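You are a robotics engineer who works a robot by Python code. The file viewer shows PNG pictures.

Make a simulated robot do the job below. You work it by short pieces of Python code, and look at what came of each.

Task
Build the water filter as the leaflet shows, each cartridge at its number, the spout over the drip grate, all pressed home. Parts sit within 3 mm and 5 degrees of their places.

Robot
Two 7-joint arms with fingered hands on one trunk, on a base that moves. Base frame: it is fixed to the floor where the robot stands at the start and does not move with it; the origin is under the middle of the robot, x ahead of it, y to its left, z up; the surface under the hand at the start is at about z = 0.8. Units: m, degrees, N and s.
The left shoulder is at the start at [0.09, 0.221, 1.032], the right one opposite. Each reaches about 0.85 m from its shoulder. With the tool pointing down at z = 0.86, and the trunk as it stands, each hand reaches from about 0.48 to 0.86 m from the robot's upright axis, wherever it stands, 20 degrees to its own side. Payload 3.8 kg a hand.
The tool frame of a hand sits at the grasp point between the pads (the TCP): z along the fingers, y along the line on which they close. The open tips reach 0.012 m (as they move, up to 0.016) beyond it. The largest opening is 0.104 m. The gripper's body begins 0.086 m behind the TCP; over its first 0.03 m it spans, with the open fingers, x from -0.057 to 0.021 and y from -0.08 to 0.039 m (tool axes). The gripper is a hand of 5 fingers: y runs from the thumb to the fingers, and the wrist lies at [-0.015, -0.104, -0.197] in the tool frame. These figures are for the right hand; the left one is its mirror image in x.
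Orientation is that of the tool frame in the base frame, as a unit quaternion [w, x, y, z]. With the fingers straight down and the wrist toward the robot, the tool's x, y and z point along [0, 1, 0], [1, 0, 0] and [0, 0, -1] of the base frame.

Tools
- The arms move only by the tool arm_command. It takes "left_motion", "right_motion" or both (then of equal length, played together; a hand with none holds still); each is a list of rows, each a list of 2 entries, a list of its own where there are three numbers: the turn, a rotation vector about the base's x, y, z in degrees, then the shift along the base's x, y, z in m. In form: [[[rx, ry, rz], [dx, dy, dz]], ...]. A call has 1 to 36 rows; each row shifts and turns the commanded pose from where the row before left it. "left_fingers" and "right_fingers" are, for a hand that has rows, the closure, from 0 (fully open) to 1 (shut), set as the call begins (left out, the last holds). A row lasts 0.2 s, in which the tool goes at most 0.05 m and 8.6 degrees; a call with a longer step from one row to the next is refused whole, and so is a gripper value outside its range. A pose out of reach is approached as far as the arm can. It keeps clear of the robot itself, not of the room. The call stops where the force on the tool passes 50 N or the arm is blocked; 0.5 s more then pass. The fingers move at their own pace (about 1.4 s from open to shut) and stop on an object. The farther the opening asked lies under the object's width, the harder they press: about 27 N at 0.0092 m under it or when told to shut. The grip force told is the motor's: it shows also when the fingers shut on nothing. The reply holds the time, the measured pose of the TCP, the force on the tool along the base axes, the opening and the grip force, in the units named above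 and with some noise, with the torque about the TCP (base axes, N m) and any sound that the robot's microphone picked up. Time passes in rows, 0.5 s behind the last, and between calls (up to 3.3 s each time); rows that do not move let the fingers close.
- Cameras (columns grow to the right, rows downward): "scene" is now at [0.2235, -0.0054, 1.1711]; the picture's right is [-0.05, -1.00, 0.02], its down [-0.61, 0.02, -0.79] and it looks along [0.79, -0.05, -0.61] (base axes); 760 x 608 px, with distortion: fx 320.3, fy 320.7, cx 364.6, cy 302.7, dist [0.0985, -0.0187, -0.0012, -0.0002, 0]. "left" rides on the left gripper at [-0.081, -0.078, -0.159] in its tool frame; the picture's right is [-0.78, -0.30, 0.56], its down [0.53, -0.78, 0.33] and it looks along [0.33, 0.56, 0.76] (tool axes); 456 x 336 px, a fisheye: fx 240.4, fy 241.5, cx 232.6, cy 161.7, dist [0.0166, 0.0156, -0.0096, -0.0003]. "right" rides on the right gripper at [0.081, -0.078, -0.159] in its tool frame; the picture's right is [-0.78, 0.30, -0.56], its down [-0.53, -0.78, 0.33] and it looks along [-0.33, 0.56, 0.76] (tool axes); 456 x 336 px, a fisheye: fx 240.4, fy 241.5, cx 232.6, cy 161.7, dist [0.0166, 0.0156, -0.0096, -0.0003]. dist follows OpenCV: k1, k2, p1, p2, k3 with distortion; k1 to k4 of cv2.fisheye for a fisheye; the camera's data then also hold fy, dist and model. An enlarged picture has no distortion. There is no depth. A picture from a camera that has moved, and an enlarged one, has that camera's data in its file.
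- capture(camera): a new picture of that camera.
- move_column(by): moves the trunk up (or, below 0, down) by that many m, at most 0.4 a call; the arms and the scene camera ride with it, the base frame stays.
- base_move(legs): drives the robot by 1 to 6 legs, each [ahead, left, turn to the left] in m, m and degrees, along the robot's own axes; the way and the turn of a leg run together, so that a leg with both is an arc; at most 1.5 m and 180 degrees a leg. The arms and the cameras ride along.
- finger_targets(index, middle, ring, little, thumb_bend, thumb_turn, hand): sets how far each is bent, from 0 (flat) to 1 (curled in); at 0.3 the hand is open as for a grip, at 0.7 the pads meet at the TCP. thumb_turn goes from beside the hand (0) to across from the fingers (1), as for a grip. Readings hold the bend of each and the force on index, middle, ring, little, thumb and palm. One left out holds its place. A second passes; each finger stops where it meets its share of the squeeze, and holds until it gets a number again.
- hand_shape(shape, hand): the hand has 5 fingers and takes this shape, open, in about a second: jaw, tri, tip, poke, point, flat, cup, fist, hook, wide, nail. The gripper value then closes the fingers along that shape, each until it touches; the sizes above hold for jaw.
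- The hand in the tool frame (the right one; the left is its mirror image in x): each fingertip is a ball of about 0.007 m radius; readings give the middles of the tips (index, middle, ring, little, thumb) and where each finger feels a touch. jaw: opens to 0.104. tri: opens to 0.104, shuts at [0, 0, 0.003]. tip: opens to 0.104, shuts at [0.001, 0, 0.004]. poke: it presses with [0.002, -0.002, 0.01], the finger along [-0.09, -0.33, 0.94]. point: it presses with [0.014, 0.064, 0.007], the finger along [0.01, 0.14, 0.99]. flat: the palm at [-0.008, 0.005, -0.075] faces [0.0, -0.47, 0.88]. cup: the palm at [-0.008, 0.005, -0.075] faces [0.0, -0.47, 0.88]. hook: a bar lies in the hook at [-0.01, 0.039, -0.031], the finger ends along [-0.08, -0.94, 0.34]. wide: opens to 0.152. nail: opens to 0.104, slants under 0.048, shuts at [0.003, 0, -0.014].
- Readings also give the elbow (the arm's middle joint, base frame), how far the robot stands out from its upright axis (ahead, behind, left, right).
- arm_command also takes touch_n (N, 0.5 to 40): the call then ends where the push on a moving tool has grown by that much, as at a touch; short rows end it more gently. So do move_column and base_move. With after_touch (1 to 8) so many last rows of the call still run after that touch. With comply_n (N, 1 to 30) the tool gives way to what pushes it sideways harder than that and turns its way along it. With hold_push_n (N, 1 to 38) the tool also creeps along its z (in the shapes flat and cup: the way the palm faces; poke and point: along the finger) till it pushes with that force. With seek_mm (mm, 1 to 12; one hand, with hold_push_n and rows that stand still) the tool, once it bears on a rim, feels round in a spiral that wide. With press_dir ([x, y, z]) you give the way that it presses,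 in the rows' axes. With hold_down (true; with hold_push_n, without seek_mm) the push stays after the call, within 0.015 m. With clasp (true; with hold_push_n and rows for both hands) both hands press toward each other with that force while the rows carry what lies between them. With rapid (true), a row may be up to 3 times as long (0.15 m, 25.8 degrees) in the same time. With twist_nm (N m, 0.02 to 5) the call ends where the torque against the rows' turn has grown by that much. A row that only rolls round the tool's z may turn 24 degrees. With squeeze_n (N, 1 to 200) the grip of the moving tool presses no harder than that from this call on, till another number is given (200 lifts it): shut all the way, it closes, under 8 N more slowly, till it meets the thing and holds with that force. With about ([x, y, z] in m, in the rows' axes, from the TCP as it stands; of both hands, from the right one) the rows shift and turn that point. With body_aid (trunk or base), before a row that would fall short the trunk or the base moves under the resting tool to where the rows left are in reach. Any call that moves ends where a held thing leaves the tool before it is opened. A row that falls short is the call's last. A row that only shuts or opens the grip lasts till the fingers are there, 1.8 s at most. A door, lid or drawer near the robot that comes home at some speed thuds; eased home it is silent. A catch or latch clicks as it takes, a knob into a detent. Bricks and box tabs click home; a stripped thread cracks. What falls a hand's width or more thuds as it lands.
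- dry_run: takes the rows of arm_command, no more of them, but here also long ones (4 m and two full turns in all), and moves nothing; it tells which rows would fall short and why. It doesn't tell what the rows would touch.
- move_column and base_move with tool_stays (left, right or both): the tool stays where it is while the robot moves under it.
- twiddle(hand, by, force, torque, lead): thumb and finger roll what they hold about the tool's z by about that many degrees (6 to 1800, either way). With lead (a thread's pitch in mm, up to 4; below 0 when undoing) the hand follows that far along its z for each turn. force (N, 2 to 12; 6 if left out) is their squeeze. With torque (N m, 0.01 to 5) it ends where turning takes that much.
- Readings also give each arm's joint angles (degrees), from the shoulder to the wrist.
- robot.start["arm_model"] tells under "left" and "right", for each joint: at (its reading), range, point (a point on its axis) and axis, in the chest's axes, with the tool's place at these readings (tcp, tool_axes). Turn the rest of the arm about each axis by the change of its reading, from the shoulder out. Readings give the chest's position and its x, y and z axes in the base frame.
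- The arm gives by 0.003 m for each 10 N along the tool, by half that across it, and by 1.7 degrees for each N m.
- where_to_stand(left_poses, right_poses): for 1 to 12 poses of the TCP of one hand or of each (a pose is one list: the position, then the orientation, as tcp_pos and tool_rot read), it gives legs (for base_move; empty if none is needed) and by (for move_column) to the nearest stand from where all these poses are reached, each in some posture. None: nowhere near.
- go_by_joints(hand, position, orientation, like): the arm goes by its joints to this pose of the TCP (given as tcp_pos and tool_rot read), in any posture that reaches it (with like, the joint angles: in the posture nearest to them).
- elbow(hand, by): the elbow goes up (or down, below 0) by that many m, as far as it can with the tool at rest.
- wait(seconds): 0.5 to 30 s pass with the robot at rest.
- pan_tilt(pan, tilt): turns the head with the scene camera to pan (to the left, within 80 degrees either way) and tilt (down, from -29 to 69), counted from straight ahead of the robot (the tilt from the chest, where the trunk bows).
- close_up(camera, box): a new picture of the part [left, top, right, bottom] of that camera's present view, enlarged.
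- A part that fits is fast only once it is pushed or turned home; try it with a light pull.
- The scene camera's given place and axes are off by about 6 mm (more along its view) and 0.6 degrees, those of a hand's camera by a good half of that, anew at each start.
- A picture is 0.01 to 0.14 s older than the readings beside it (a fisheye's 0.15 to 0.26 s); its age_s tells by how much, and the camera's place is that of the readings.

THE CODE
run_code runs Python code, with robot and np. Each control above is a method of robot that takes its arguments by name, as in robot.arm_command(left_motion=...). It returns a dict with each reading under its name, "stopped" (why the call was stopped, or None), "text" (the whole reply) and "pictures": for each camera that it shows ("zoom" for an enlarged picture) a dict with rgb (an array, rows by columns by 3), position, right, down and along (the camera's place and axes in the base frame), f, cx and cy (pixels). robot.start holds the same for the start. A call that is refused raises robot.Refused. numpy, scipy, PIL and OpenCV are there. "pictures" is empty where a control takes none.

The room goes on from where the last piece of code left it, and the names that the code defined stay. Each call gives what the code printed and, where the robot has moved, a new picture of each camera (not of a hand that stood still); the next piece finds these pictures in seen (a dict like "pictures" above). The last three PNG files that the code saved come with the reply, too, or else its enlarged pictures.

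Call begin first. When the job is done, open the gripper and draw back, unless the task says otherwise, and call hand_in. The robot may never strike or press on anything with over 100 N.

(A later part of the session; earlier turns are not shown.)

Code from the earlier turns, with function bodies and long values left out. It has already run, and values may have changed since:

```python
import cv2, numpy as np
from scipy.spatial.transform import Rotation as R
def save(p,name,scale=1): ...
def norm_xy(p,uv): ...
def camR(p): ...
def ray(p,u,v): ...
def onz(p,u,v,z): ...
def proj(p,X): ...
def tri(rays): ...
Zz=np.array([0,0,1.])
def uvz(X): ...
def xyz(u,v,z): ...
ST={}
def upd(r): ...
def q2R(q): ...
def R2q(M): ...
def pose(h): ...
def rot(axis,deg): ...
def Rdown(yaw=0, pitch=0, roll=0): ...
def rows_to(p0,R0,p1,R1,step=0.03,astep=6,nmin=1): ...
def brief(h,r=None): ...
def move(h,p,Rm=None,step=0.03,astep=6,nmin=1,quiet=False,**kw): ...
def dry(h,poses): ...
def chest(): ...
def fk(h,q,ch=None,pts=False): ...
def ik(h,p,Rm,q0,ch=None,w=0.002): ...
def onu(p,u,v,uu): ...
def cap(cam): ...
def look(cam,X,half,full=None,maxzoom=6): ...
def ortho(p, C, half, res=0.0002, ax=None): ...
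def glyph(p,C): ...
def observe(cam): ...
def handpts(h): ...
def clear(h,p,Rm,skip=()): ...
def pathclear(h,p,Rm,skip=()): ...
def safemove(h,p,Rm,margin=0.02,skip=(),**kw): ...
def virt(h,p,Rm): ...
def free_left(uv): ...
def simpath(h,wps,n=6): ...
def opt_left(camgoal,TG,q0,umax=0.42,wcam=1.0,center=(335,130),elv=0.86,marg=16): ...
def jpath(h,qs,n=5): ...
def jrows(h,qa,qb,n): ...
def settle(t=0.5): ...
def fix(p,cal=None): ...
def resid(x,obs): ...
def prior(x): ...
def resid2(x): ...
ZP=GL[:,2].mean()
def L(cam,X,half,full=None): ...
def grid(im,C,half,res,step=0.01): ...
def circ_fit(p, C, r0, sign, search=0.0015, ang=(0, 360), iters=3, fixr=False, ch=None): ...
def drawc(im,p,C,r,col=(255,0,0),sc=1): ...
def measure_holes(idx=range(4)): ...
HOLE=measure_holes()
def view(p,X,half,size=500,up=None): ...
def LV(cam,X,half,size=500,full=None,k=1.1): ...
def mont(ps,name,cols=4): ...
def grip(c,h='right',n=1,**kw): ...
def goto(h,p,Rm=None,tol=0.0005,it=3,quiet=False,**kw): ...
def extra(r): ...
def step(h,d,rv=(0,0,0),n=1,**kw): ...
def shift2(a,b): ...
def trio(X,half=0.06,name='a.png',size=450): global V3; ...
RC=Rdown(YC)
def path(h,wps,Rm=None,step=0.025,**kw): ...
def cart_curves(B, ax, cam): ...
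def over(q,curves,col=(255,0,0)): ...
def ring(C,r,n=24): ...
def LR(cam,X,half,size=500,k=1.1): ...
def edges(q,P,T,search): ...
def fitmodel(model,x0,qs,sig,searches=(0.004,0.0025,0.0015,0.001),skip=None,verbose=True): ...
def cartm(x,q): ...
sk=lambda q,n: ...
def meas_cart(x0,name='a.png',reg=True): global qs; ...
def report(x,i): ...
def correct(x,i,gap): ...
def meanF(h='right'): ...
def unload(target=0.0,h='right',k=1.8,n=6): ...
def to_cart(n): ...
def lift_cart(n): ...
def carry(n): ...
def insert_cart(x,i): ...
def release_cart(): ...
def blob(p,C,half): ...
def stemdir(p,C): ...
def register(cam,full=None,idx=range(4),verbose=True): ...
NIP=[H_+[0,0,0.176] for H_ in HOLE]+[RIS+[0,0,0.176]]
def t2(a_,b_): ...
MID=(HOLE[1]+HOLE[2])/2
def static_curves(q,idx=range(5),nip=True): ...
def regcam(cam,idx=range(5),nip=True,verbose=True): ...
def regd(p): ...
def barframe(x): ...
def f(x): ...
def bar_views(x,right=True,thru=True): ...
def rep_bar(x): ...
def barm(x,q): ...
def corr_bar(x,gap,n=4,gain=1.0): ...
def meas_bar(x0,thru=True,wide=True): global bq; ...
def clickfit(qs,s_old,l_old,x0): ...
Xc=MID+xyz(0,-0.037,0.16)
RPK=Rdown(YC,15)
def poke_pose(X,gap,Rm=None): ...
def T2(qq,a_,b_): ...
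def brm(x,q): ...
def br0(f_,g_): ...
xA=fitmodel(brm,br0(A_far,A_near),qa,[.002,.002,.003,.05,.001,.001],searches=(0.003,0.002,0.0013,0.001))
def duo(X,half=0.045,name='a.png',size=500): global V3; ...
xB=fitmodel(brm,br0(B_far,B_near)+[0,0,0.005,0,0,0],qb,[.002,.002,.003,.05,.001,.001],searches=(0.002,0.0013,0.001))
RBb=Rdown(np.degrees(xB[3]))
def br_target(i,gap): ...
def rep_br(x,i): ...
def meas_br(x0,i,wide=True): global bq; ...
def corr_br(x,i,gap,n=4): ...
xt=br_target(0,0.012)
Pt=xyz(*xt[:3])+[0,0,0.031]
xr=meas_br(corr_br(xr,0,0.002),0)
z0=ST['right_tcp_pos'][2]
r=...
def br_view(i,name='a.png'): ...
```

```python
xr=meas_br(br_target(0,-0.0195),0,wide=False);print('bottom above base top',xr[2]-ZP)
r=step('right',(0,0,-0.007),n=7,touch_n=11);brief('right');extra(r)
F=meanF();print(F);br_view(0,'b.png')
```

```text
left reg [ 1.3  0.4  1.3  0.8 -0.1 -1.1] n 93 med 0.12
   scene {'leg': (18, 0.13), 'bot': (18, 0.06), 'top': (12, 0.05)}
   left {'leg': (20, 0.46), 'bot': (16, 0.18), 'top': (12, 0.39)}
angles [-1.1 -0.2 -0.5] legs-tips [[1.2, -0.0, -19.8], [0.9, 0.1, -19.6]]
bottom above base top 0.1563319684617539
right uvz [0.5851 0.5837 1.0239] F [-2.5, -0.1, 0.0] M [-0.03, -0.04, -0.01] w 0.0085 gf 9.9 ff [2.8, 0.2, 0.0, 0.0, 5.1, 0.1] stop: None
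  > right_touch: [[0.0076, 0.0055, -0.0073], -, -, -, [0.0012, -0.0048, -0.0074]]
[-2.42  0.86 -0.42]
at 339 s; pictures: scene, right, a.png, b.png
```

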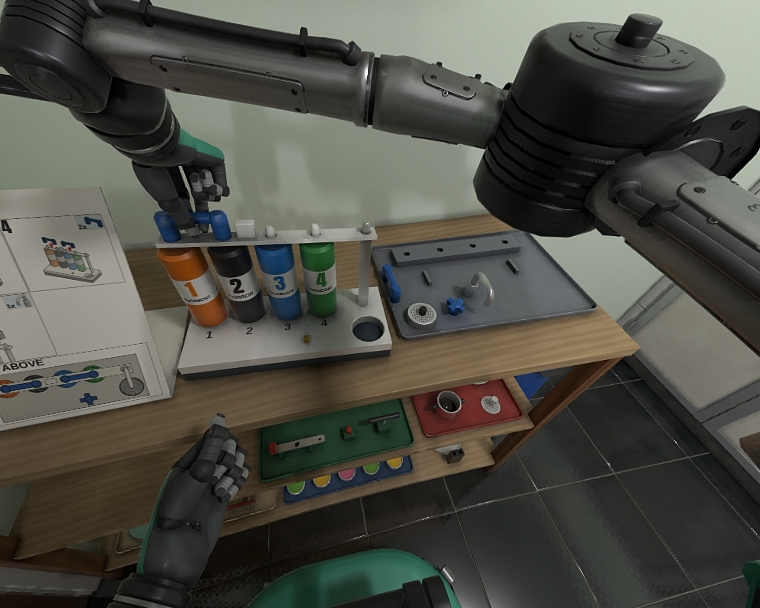

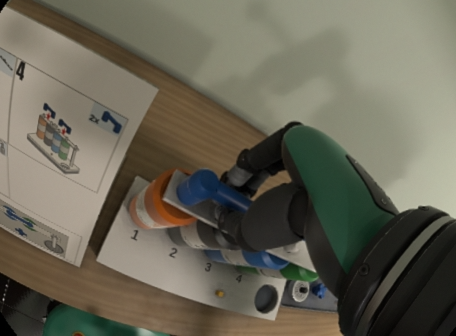

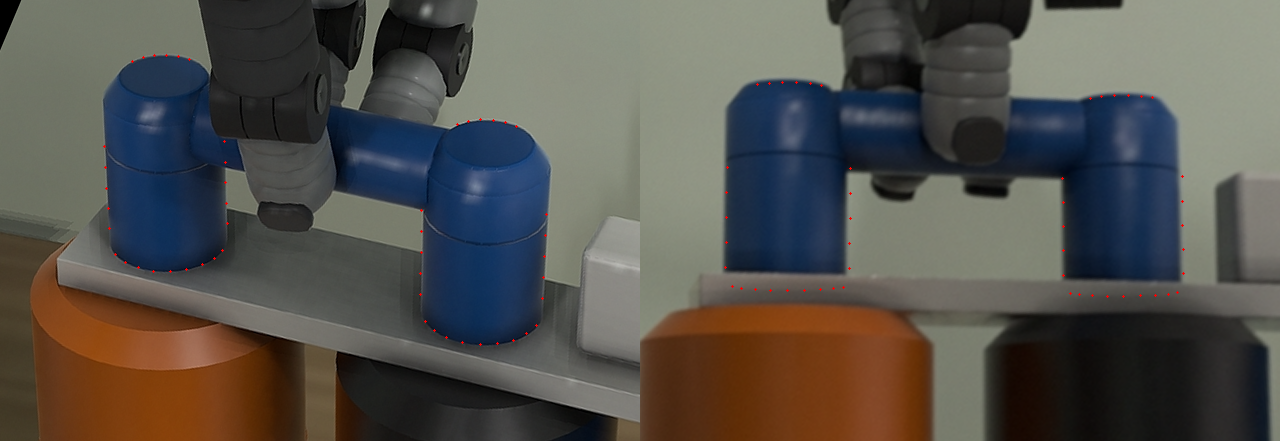

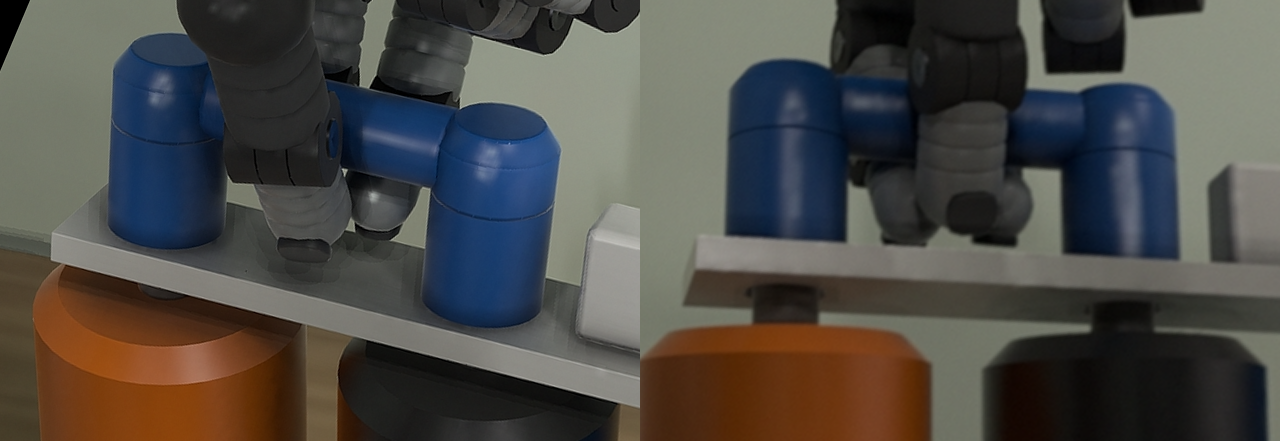

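```python
r=grip(0.84,squeeze_n=3,n=2);brief('right');extra(r)
r=grip(0.70,n=2);brief('right');extra(r)
br_view(0,'b.png')
r=step('right',(0,0,0.035),n=7,touch_n=3);brief('right');extra(r)
if not r['stopped']: r=step('right',(0,0,0.03),n=2)
settle();regcam('left')
qs=[LR(c,Xc,(0.17,0.05),1200) for c in ['scene','left']]
mont(qs,'a.png',1)
```

```text
right uvz [0.5858 0.5838 1.0228] F [-0.9, 0.8, -0.4] M [0.0, 0.02, 0.04] w 0.0153 gf 0.0 ff [0.1, 0.1, 0.0, 0.1, 0.4, 0.1] stop: None
  > left_mean force: [-0.33, 0.11, -0.06]
  > right_mean force: [-0.66, 0.52, -0.06]
  > right_touch: [-, -, -, -, [0.0002, -0.0073, -0.0039]]
right uvz [0.586  0.5837 1.0229] F [-0.4, 0.7, -0.3] M [-0.02, 0.02, 0.0] w 0.0321 gf 0.0 ff [0.0, 0.0, 0.1, 0.1, 0.1, 0.0] stop: None
  > left_mean force: [-0.01, -0.09, -0.25]
  > right_mean force: [-0.21, -0.08, 0.05]
right uvz [0.5868 0.5832 1.0578] F [0.3, 0.2, 0.0] M [-0.01, -0.01, 0.0] w 0.0321 gf 0.1 ff [0.0, 0.0, 0.0, 0.0, 0.1, 0.0] stop: None
left reg [ 0.7 -0.2  1.4  0.5 -0.2 -0.2] n 90 med 0.1
at 345 s; pictures: scene, right, b.png, a.png
```

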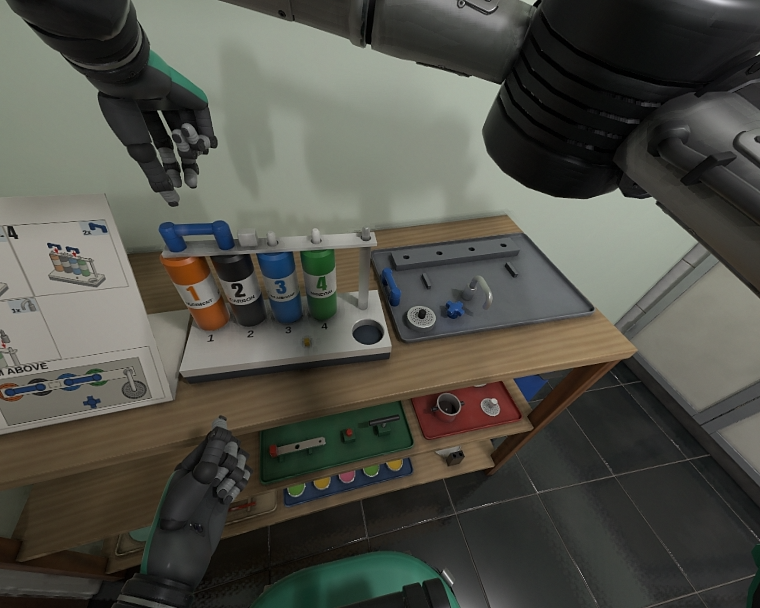

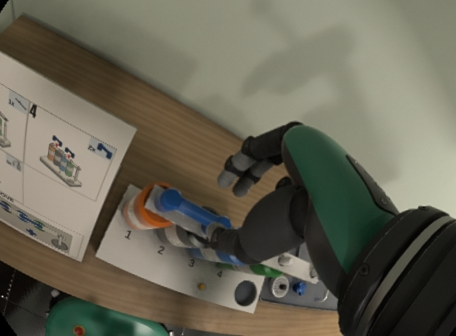

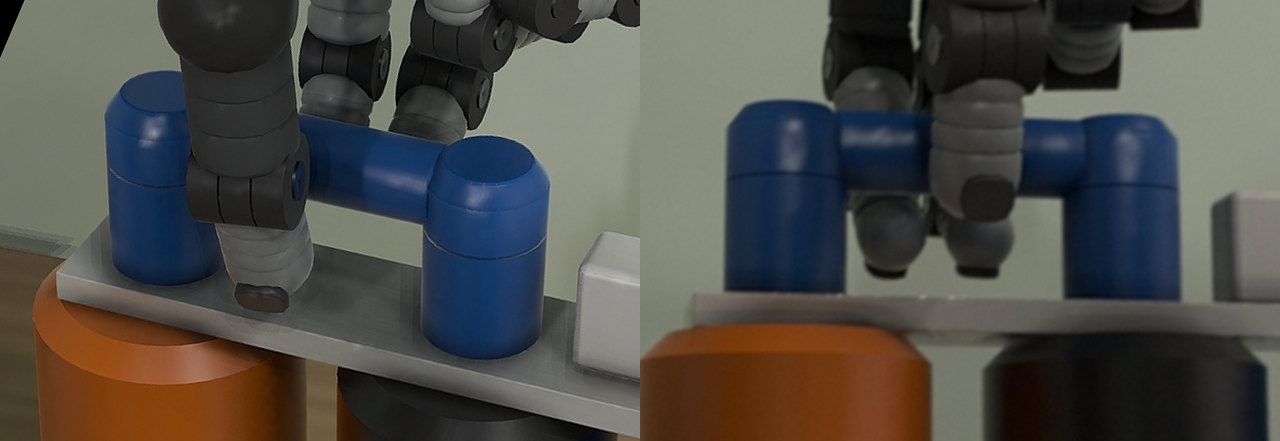

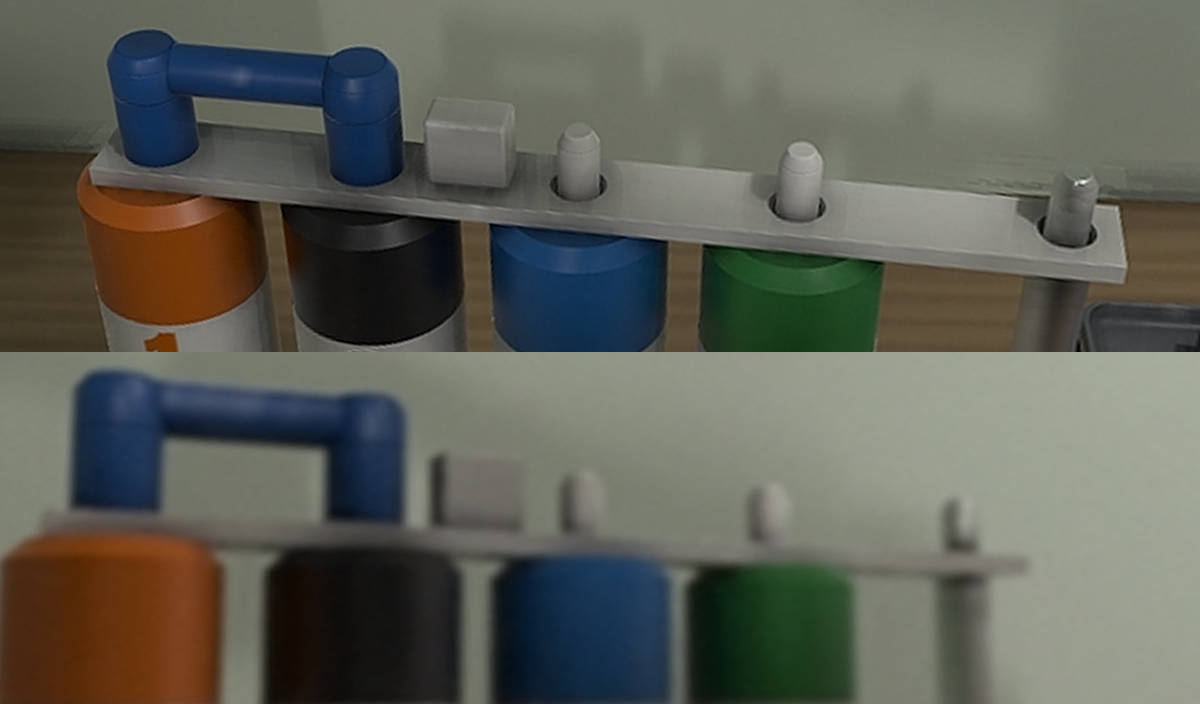

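```python
r=upd(robot.hand_shape(shape='poke',hand='right'))
def poke_at(X,force=25,hover=0.008,Rm=None,show='a.png',tr=None):
    Rm=RPK if Rm is None else Rm
    off=xyz(-0.0015,-0.0018,0.0098) if Rm is RPK else [0,0,0.0078]-Rm@np.array([0.002,0,0.003])
    T=X+off
    p0=pose('right')[0];zt=tr or max(p0[2],T[2]+0.03)
    r=path('right',[np.r_[p0[:2],zt],np.r_[T[:2],zt],T+[0,0,hover]],Rm)
    goto('right',T+[0,0,hover],Rm,it=1,tol=0.002,quiet=True)
    return T
def push(force=25,n=8,show=None,X=None):
    r=step('right',(0,0,-0.016),n=8,touch_n=3);z0=ST['right_tcp_pos'][2]
    if not r['stopped']: print('no touch');brief('right');return r
    r=step('right',(0,0,0),n=n,hold_push_n=force,press_dir=[0,0,-1]);brief('right');extra(r);print('sank',z0-ST['right_tcp_pos'][2])
    return r
BT=np.r_[MID[:2],1.0224]
poke_at(BT,tr=1.085);trio(BT+[0,0,0.005],0.045,'b.png')
r=push(25);trio(BT+[0,0,0.005],0.045);
```

```text
right uvz [0.5822 0.5197 1.0389] F [-1.0, -0.9, 1.5] M [0.0, 0.04, 0.02] w 0.0001 gf 0.0 ff [0.0, 0.0, 0.0, 0.0, 0.0, 0.0] stop: None
[111.1, 14.3, -97.4, 101.7, 50.9, -83.7, 93.0]
right uvz [0.5827 0.5194 1.0404] F [0.1, 1.2, -0.3] M [-0.01, 0.03, 0.0] w 0.0001 gf 0.0 ff [0.1, 0.1, 0.1, 0.0, 0.0, 0.0] stop: None
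   err [ 0.1 -0.4  0.2] [ 0.23 -0.17 -0.33] J [111.1, 14.2, -97.4, 101.8, 50.4, -84.0, 93.8]
right uvz [0.5821 0.5198 1.0312] F [-1.1, -1.8, 24.5] M [0.01, -0.2, -0.01] w 0.0001 gf 0.0 ff [24.4, 0.1, 0.1, 0.1, 0.0, 0.0] stop: None
  > left_mean force: [-0.13, 0.03, 0.06]
  > right_mean force: [-0.79, -1.01, 20.29]
  > right_touch: [[0.005, 0.005, 0.0109], -, -, -, -]
sank 0.0014000000000000679
at 354 s; pictures: scene, right, b.png, a.png
```

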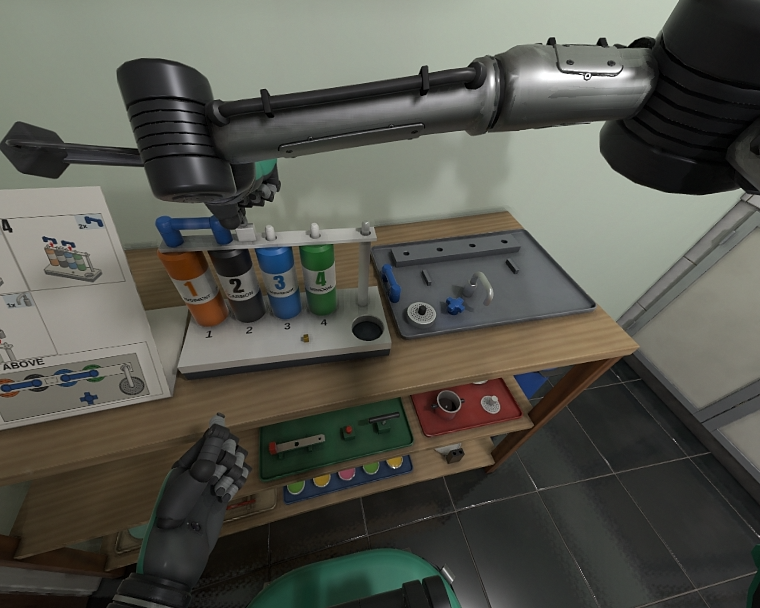

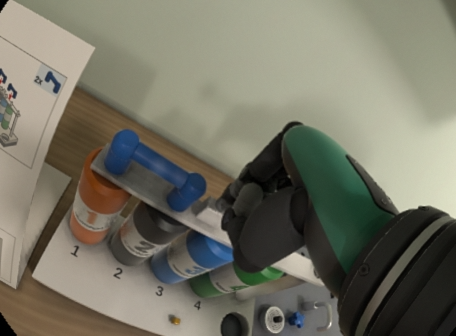

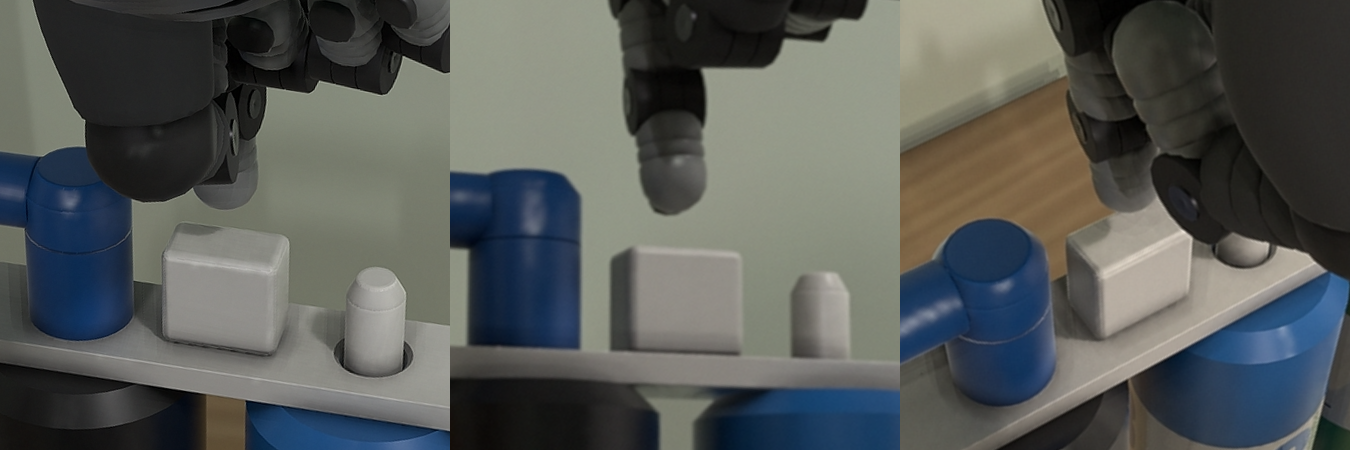

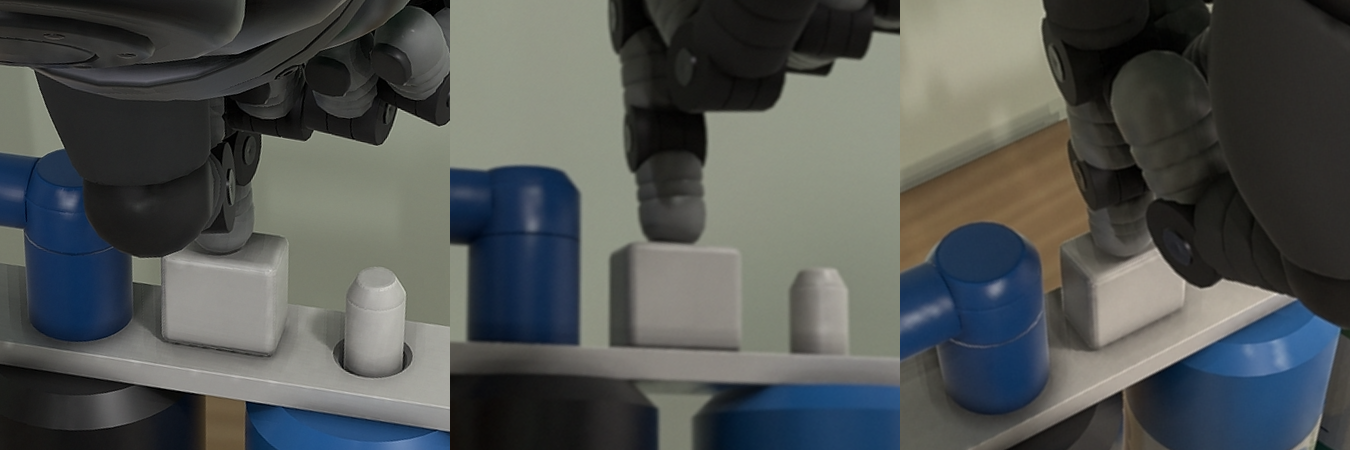

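```python
r=step('right',(0,0,0.02),n=4);brief('right')
CAPZ=1.0362
for i in (1,0):
    X=np.r_[HOLE[i][:2],CAPZ];poke_at(X,tr=1.07)
    r=push(20);trio(X-[0,0,0.008],0.04,'ab'[i]+'.png')
    r=step('right',(0,0,0.025),n=5);brief('right');extra(r)
```

```text
right uvz [0.5815 0.52   1.0381] F [0.8, -0.8, 0.0] M [0.05, 0.01, 0.03] w 0.0001 gf 0.0 ff [0.1, 0.1, 0.0, 0.1, 0.0, 0.1] stop: None
right uvz [0.5836 0.5495 1.0539] F [-0.8, 0.2, -0.7] M [0.04, -0.01, -0.01] w 0.0001 gf 0.0 ff [0.0, 0.0, 0.0, 0.0, 0.1, 0.0] stop: None
[111.4, 8.3, -95.2, 95.7, 51.8, -85.4, 91.6]
right uvz [0.5829 0.5518 1.0535] F [0.4, -0.6, 0.0] M [0.0, -0.03, -0.01] w 0.0001 gf 0.1 ff [0.0, 0.0, 0.1, 0.1, 0.0, 0.0] stop: None
   err [ 0.4  0.9 -0.5] [ 0.13 -0.07 -0.03] J [111.2, 8.3, -95.1, 95.9, 51.5, -85.4, 92.1]
right uvz [0.5827 0.5515 1.0432] F [-0.2, -0.3, 20.7] M [0.05, -0.16, -0.04] w 0.0001 gf 0.1 ff [21.1, 0.1, 0.0, 0.1, 0.0, 0.1] stop: None
  > left_mean force: [-0.04, 0.07, 0.04]
  > right_mean force: [-0.81, -0.23, 16.25]
  > right_touch: [[0.0047, 0.004, 0.0101], -, -, -, -]
sank 0.0016000000000000458
right uvz [0.5823 0.552  1.0577] F [-0.3, -0.3, -0.6] M [-0.04, 0.0, 0.01] w 0.0001 gf 0.0 ff [0.0, 0.0, 0.1, 0.0, 0.1, 0.0] stop: None
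right uvz [0.5844 0.612  1.0557] F [0.5, 0.1, 0.4] M [0.02, 0.0, 0.04] w 0.0001 gf 0.0 ff [0.0, 0.0, 0.1, 0.0, 0.0, 0.1] stop: None
[110.9, -3.8, -93.9, 82.8, 52.0, -85.8, 90.5]
right uvz [0.5829 0.6137 1.0558] F [0.2, -0.1, 0.1] M [-0.02, 0.03, 0.01] w 0.0001 gf 0.0 ff [0.0, 0.0, 0.0, 0.0, 0.0, 0.0] stop: None
   err [-0.5  1.   1.8] [-0.04 -0.03  0.04] J [110.9, -4.0, -93.7, 82.6, 52.0, -86.0, 90.4]
right uvz [0.5828 0.6142 1.0431] F [-1.0, 0.9, 18.4] M [0.02, -0.08, -0.03] w 0.0001 gf 0.1 ff [19.0, 0.0, 0.0, 0.0, 0.1, 0.0] stop: None
  > left_mean force: [-0.24, 0.1, 0.08]
  > right_mean force: [-0.15, 0.1, 16.87]
  > right_touch: [[0.005, 0.004, 0.01], -, -, -, -]
sank 0.0024000000000001798
right uvz [0.5829 0.6137 1.0591] F [0.3, 0.4, -0.1] M [0.0, -0.01, 0.01] w 0.0001 gf 0.1 ff [0.0, 0.0, 0.0, 0.0, 0.1, 0.1] stop: None
at 371 s; pictures: scene, right, b.png, a.png
```

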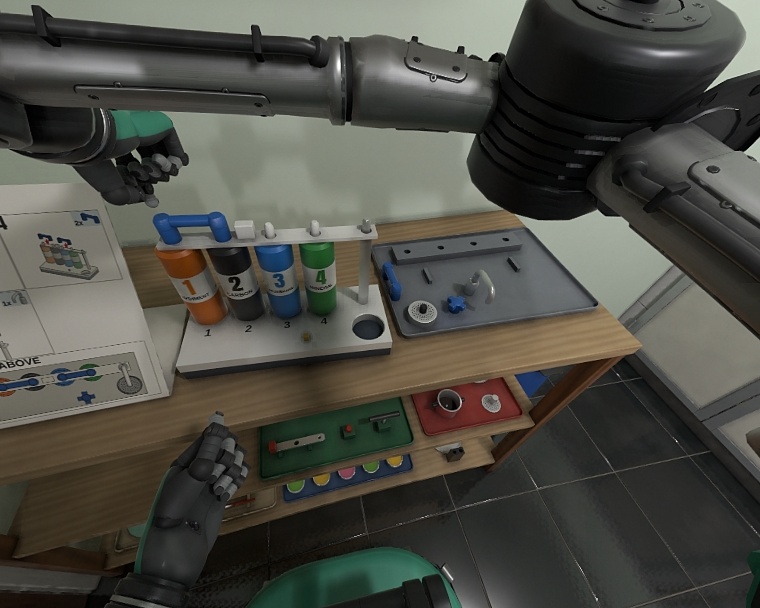

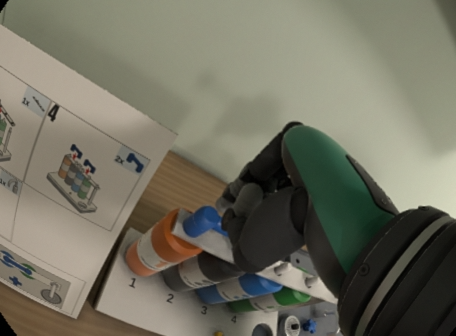

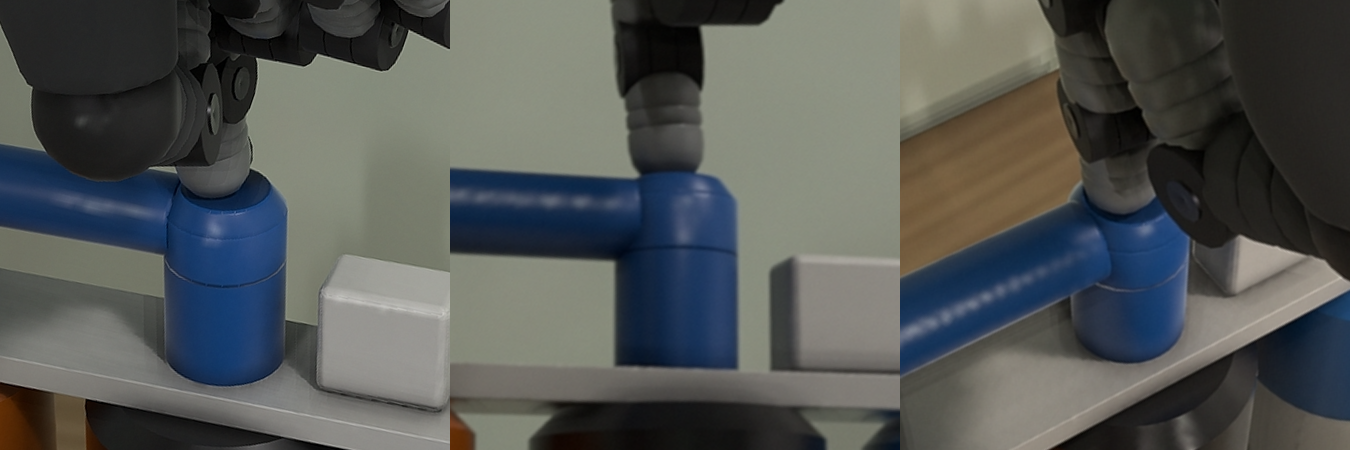

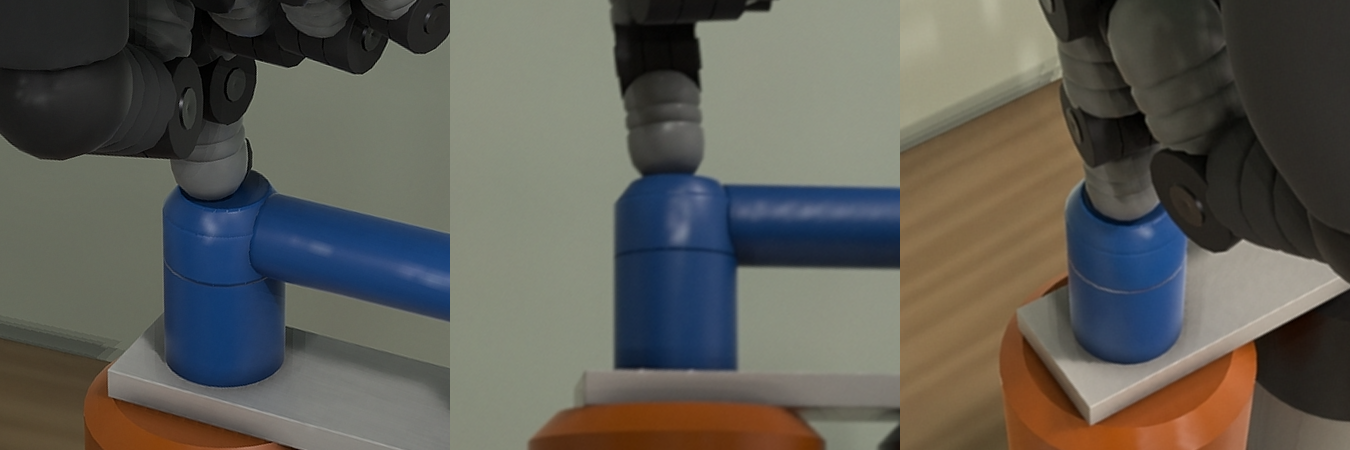

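```python
r=path('right',[np.r_[pose('right')[0][:2],1.09]])
r=upd(robot.hand_shape(shape='tri',hand='right'))
RA=Rdown(np.degrees(xA[3]));PA=xyz(xA[0],xA[1],0.8345)
dry('right',[(xyz(0.65,0.26,1.09),RC),(xyz(0.66,0.26,1.0),RA),(PA,RA)])
r=path('right',[(xyz(0.62,0.42,1.095),RC),(xyz(0.67,0.25,1.09),Rdown(30)),(xyz(0.66,0.26,1.03),RA),(PA+[0,0,0.07],RA)],right_fingers=0.68);settle()
qa=[LV('scene',PA-[0,0,0.01],0.055,500),LV('right',PA-[0,0,0.01],0.055,500)]
mont([over(q,brm(xA,q)) for q in qa],'a.png')
```

```text
right uvz [0.5846 0.614  1.089 ] F [0.3, 1.0, 0.3] M [-0.01, -0.03, 0.02] w 0.0001 gf 0.1 ff [0.1, 0.0, 0.0, 0.1, 0.1, 0.0] stop: None
[109.1, -4.3, -87.1, 80.7, 49.8, -90.0, 85.1]
every row is in reach
right fingertips at the last pose, as now bent (base frame): [[0.714, 0.096, 0.831], [0.73, 0.09, 0.832], [0.728, 0.028, 0.891], [0.74, 0.024, 0.898], [0.691, -0.012, 0.833]]
right uvz [0.6475 0.2821 0.9064] F [0.0, -0.5, 0.0] M [0.01, 0.02, -0.02] w 0.0335 gf 0.0 ff [0.0, 0.0, 0.0, 0.0, 0.0, 0.0] stop: None
[81.4, 33.6, -69.9, 56.9, 108.4, -81.3, -74.9]
at 381 s; pictures: scene, right, a.png
```

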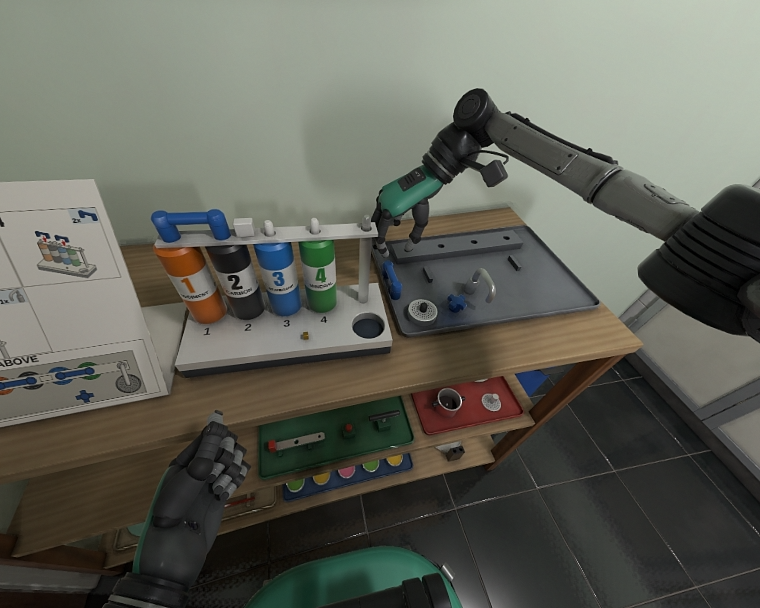

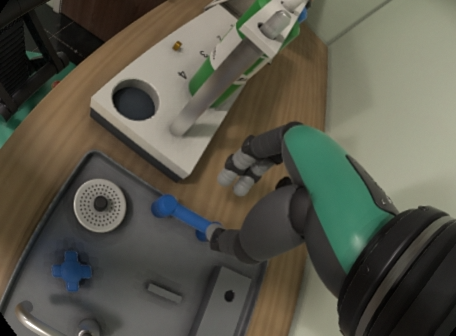

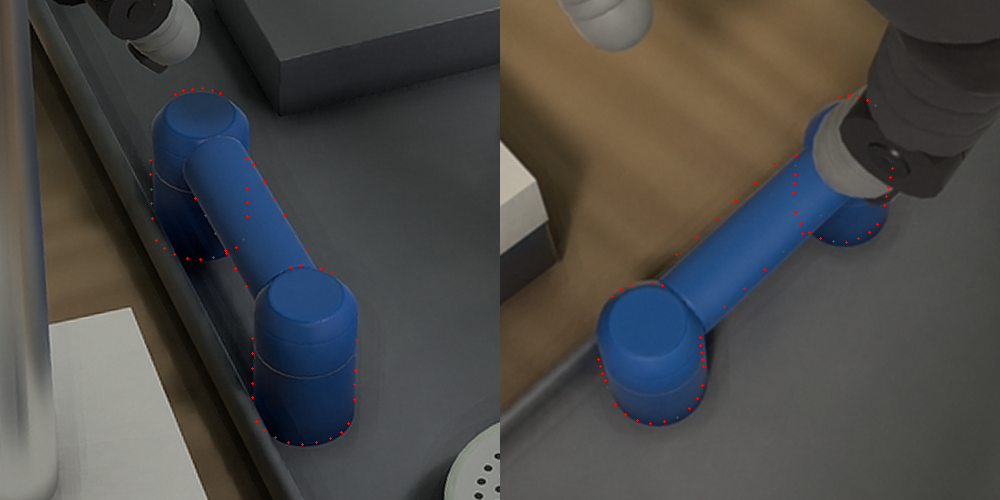

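```python
r=move('right',PA+[0,0,0.018],RA,step=0.008,touch_n=3)
duo(PA+[0,0,0.005]);
```

```text
right uvz [0.6498 0.2855 0.8517] F [0.5, 0.7, -0.5] M [0.02, 0.01, -0.02] w 0.0335 gf 0.1 ff [0.1, 0.0, 0.0, 0.0, 0.0, 0.0] stop: None
   err [ 0.6989  1.8232 -0.8   ] [ 0.1783  0.4375 -0.039 ] J [77.1, 29.9, -69.6, 50.4, 107.0, -78.7, -80.1]
at 383 s; pictures: scene, right, a.png
```

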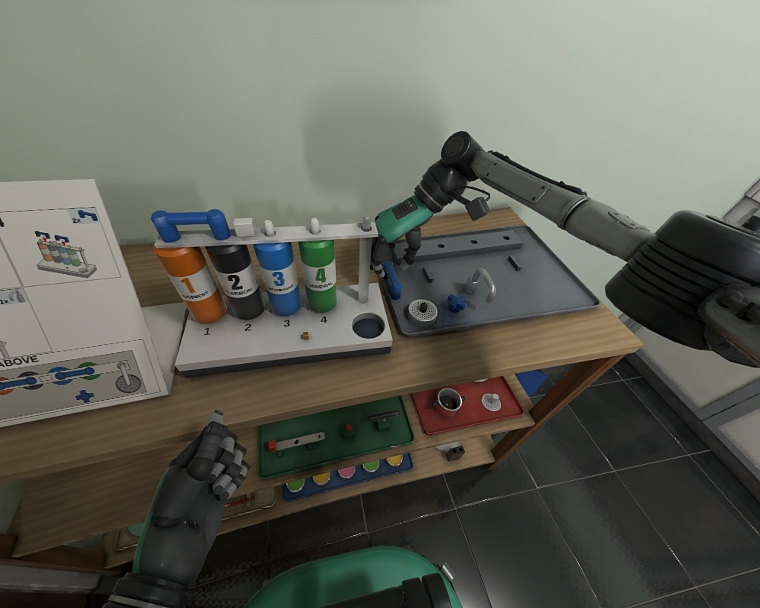

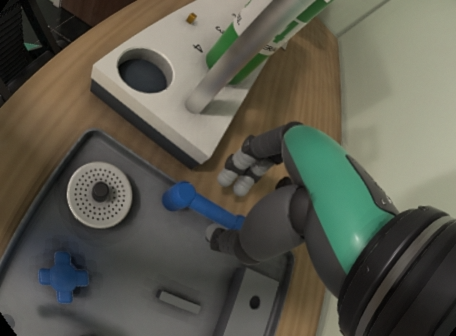

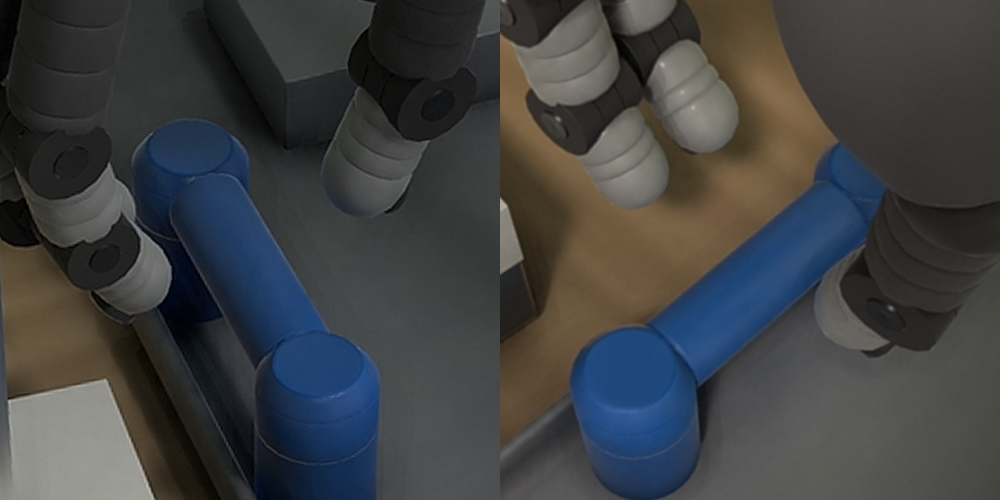

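```python
O,M=barframe(xA)
r=step('right',M[:,1]*0.001+[0,0,-0.018],n=6,touch_n=3);brief('right');extra(r)
if not r['stopped']:
    r=grip(1.0,squeeze_n=4);brief('right')
    r=grip(1.0,squeeze_n=10,n=3);brief('right');extra(r)
    r=step('right',(0,0,0.02),n=4,touch_n=5);brief('right');extra(r)
duo(PA+[0,0,0.015]);
```

```text
right uvz [0.6494 0.2836 0.8338] F [-0.4, 0.2, 0.6] M [0.03, 0.01, 0.0] w 0.0335 gf 0.0 ff [0.0, 0.0, 0.0, 0.1, 0.0, 0.0] stop: None
right uvz [0.6493 0.2839 0.8342] F [-0.3, -0.4, -0.1] M [0.02, 0.03, 0.01] w 0.0098 gf 3.6 ff [2.1, 0.9, 0.1, 0.1, 3.0, 0.0] stop: None
right uvz [0.6492 0.2838 0.834 ] F [0.1, -0.7, 0.4] M [0.01, 0.01, 0.05] w 0.0087 gf 10.3 ff [5.8, 3.8, 0.0, 0.1, 9.7, 0.0] stop: None
  > left_mean force: [0.24, 0.17, 0.02]
  > right_mean force: [-0.28, -0.07, 0.1]
  > right_touch: [[0.0084, 0.0057, 0.003], [-0.0089, 0.0065, 0.0031], -, -, [-0.0005, -0.009, 0.0022]]
right uvz [0.6481 0.2848 0.8533] F [-0.1, 0.7, -0.8] M [0.03, 0.05, -0.03] w 0.0086 gf 10.0 ff [6.7, 3.9, 0.0, 0.0, 10.5, 0.1] stop: None
  > right_touch: [[0.0077, 0.0054, 0.0027], [-0.0094, 0.0069, 0.0031], -, -, [0.0, -0.009, 0.0023]]
at 389 s; pictures: scene, right, a.png
```

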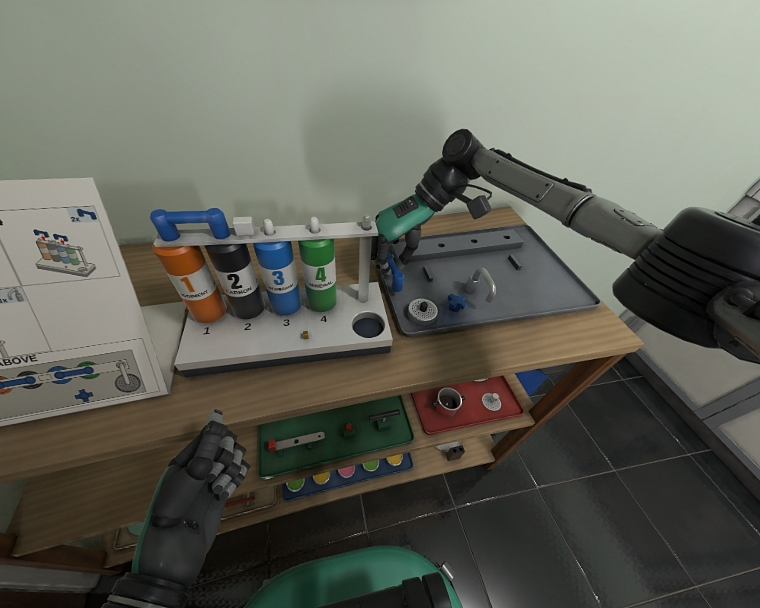

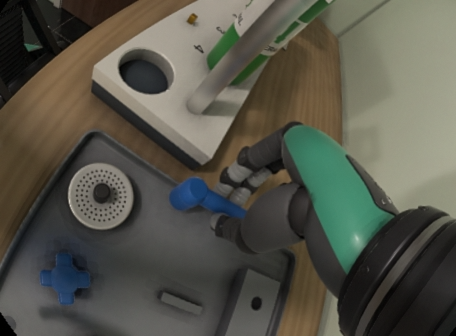

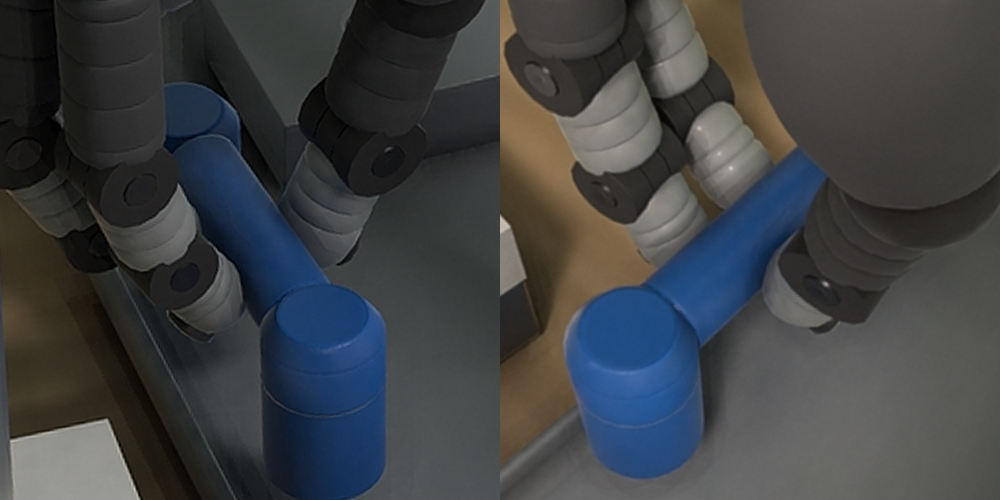

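```python
xt=br_target(2,0.012);Pt=xyz(*xt[:3])+[0,0,0.031]
r=path('right',[(xyz(0.66,0.25,0.95),RA),(xyz(0.66,0.23,1.04),Rdown(70)),(xyz(0.64,0.25,1.095),RC),(np.r_[Pt[:2],1.095],RC),(Pt,RC)]);settle()
xr=meas_br(xt,2)
```

```text
right uvz [0.5839 0.4574 1.0638] F [0.6, -0.6, 0.0] M [0.02, -0.01, 0.01] w 0.0076 gf 9.7 ff [6.7, 3.4, 0.1, 0.1, 9.8, 0.0] stop: None
  > right_touch: [[0.0079, 0.0049, 0.0024], [-0.0088, 0.0061, 0.0031], -, -, [-0.0001, -0.009, 0.0024]]
[103.0, 23.4, -82.0, 98.7, 61.2, -90.1, 74.1]
left reg [-0.3  1.9  2.4  0.  -0.4 -1.1] n 94 med 0.09
   scene {'leg': (18, 0.12), 'bot': (18, 0.05), 'top': (12, 0.06)}
   left {'leg': (20, 0.3), 'bot': (18, 0.11), 'top': (12, 0.08)}
angles [ 0.8  1.6 -1.5] legs-tips [[-0.8, -1.4, 14.7], [1.0, -1.3, 13.0]]
at 397 s; pictures: scene, right, a.png
```

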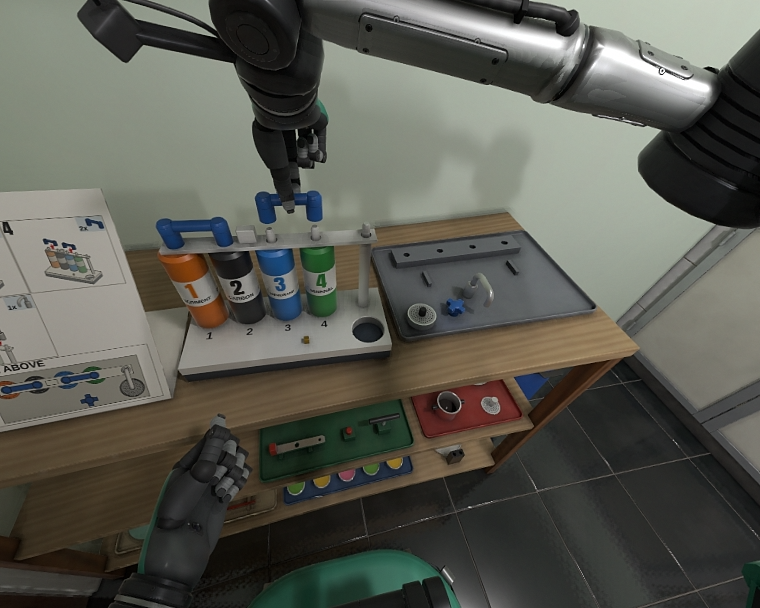

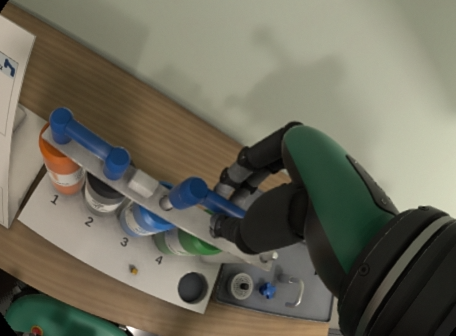

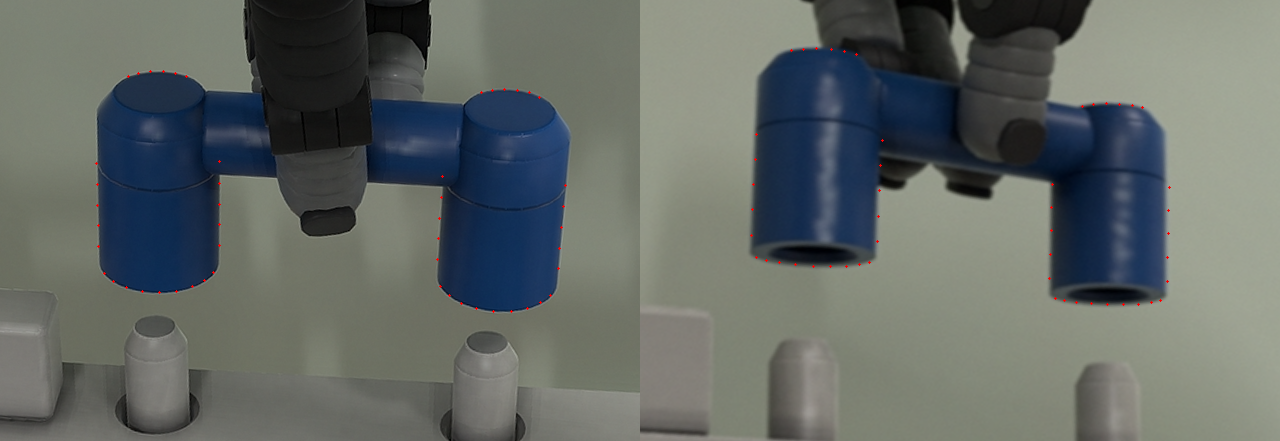

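```python
for k in range(3):
    xr=meas_br(corr_br(xr,2,0.002),2);D=rep_br(xr,2)
    if np.abs(D[:,:2]).max()<0.0015: break
z0=ST['right_tcp_pos'][2];dz=D[:,2].mean()
if np.abs(D[:,:2]).max()<0.0018:
    r=step('right',(0,0,-(dz+0.010)),n=6,touch_n=4);brief('right');extra(r)
    if not r['stopped']:
        r=step('right',(0,0,-0.009),n=8,touch_n=4);brief('right');extra(r)
print(z0-ST['right_tcp_pos'][2],dz+0.0195);settle();br_view(2,'b.png')
```

```text
right uvz [0.5856 0.4601 1.0526] F [0.0, 0.3, 0.1] M [0.06, 0.0, 0.0] w 0.0075 gf 10.1 ff [7.2, 2.7, 0.1, 0.1, 9.9, 0.0] stop: None
left reg [-0.1  1.7  2.5  0.  -0.1 -1.4] n 96 med 0.13
   scene {'leg': (18, 0.06), 'bot': (18, 0.05), 'top': (12, 0.04)}
   left {'leg': (20, 0.18), 'bot': (18, 0.13), 'top': (12, 0.08)}
angles [-0.   0.4  0.1] legs-tips [[-0.8, -0.0, 2.7], [0.0, 0.1, 2.3]]
angles [-0.   0.4  0.1] legs-tips [[-0.8, -0.0, 2.7], [0.0, 0.1, 2.3]]
right uvz [0.584  0.4607 1.0393] F [-0.3, -1.1, -0.1] M [-0.03, -0.02, 0.01] w 0.0077 gf 9.6 ff [6.9, 3.2, 0.0, 0.1, 9.8, 0.0] stop: None
  > right_touch: [[0.008, 0.0066, 0.0027], [-0.0093, 0.0065, 0.0028], -, -, [-0.0002, -0.009, 0.0028]]
right uvz [0.5848 0.4604 1.0311] F [-0.3, -0.4, 0.8] M [0.01, -0.01, 0.01] w 0.0067 gf 10.1 ff [6.4, 2.9, 0.0, 0.0, 9.6, 0.0] stop: None
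  > right_touch: [[0.0091, 0.0045, 0.0035], [-0.0091, 0.0064, 0.0035], -, -, [0.0013, -0.0084, 0.0032]]
0.021600000000000064 0.02203203507566524
at 403 s; pictures: scene, right, a.png, b.png
```

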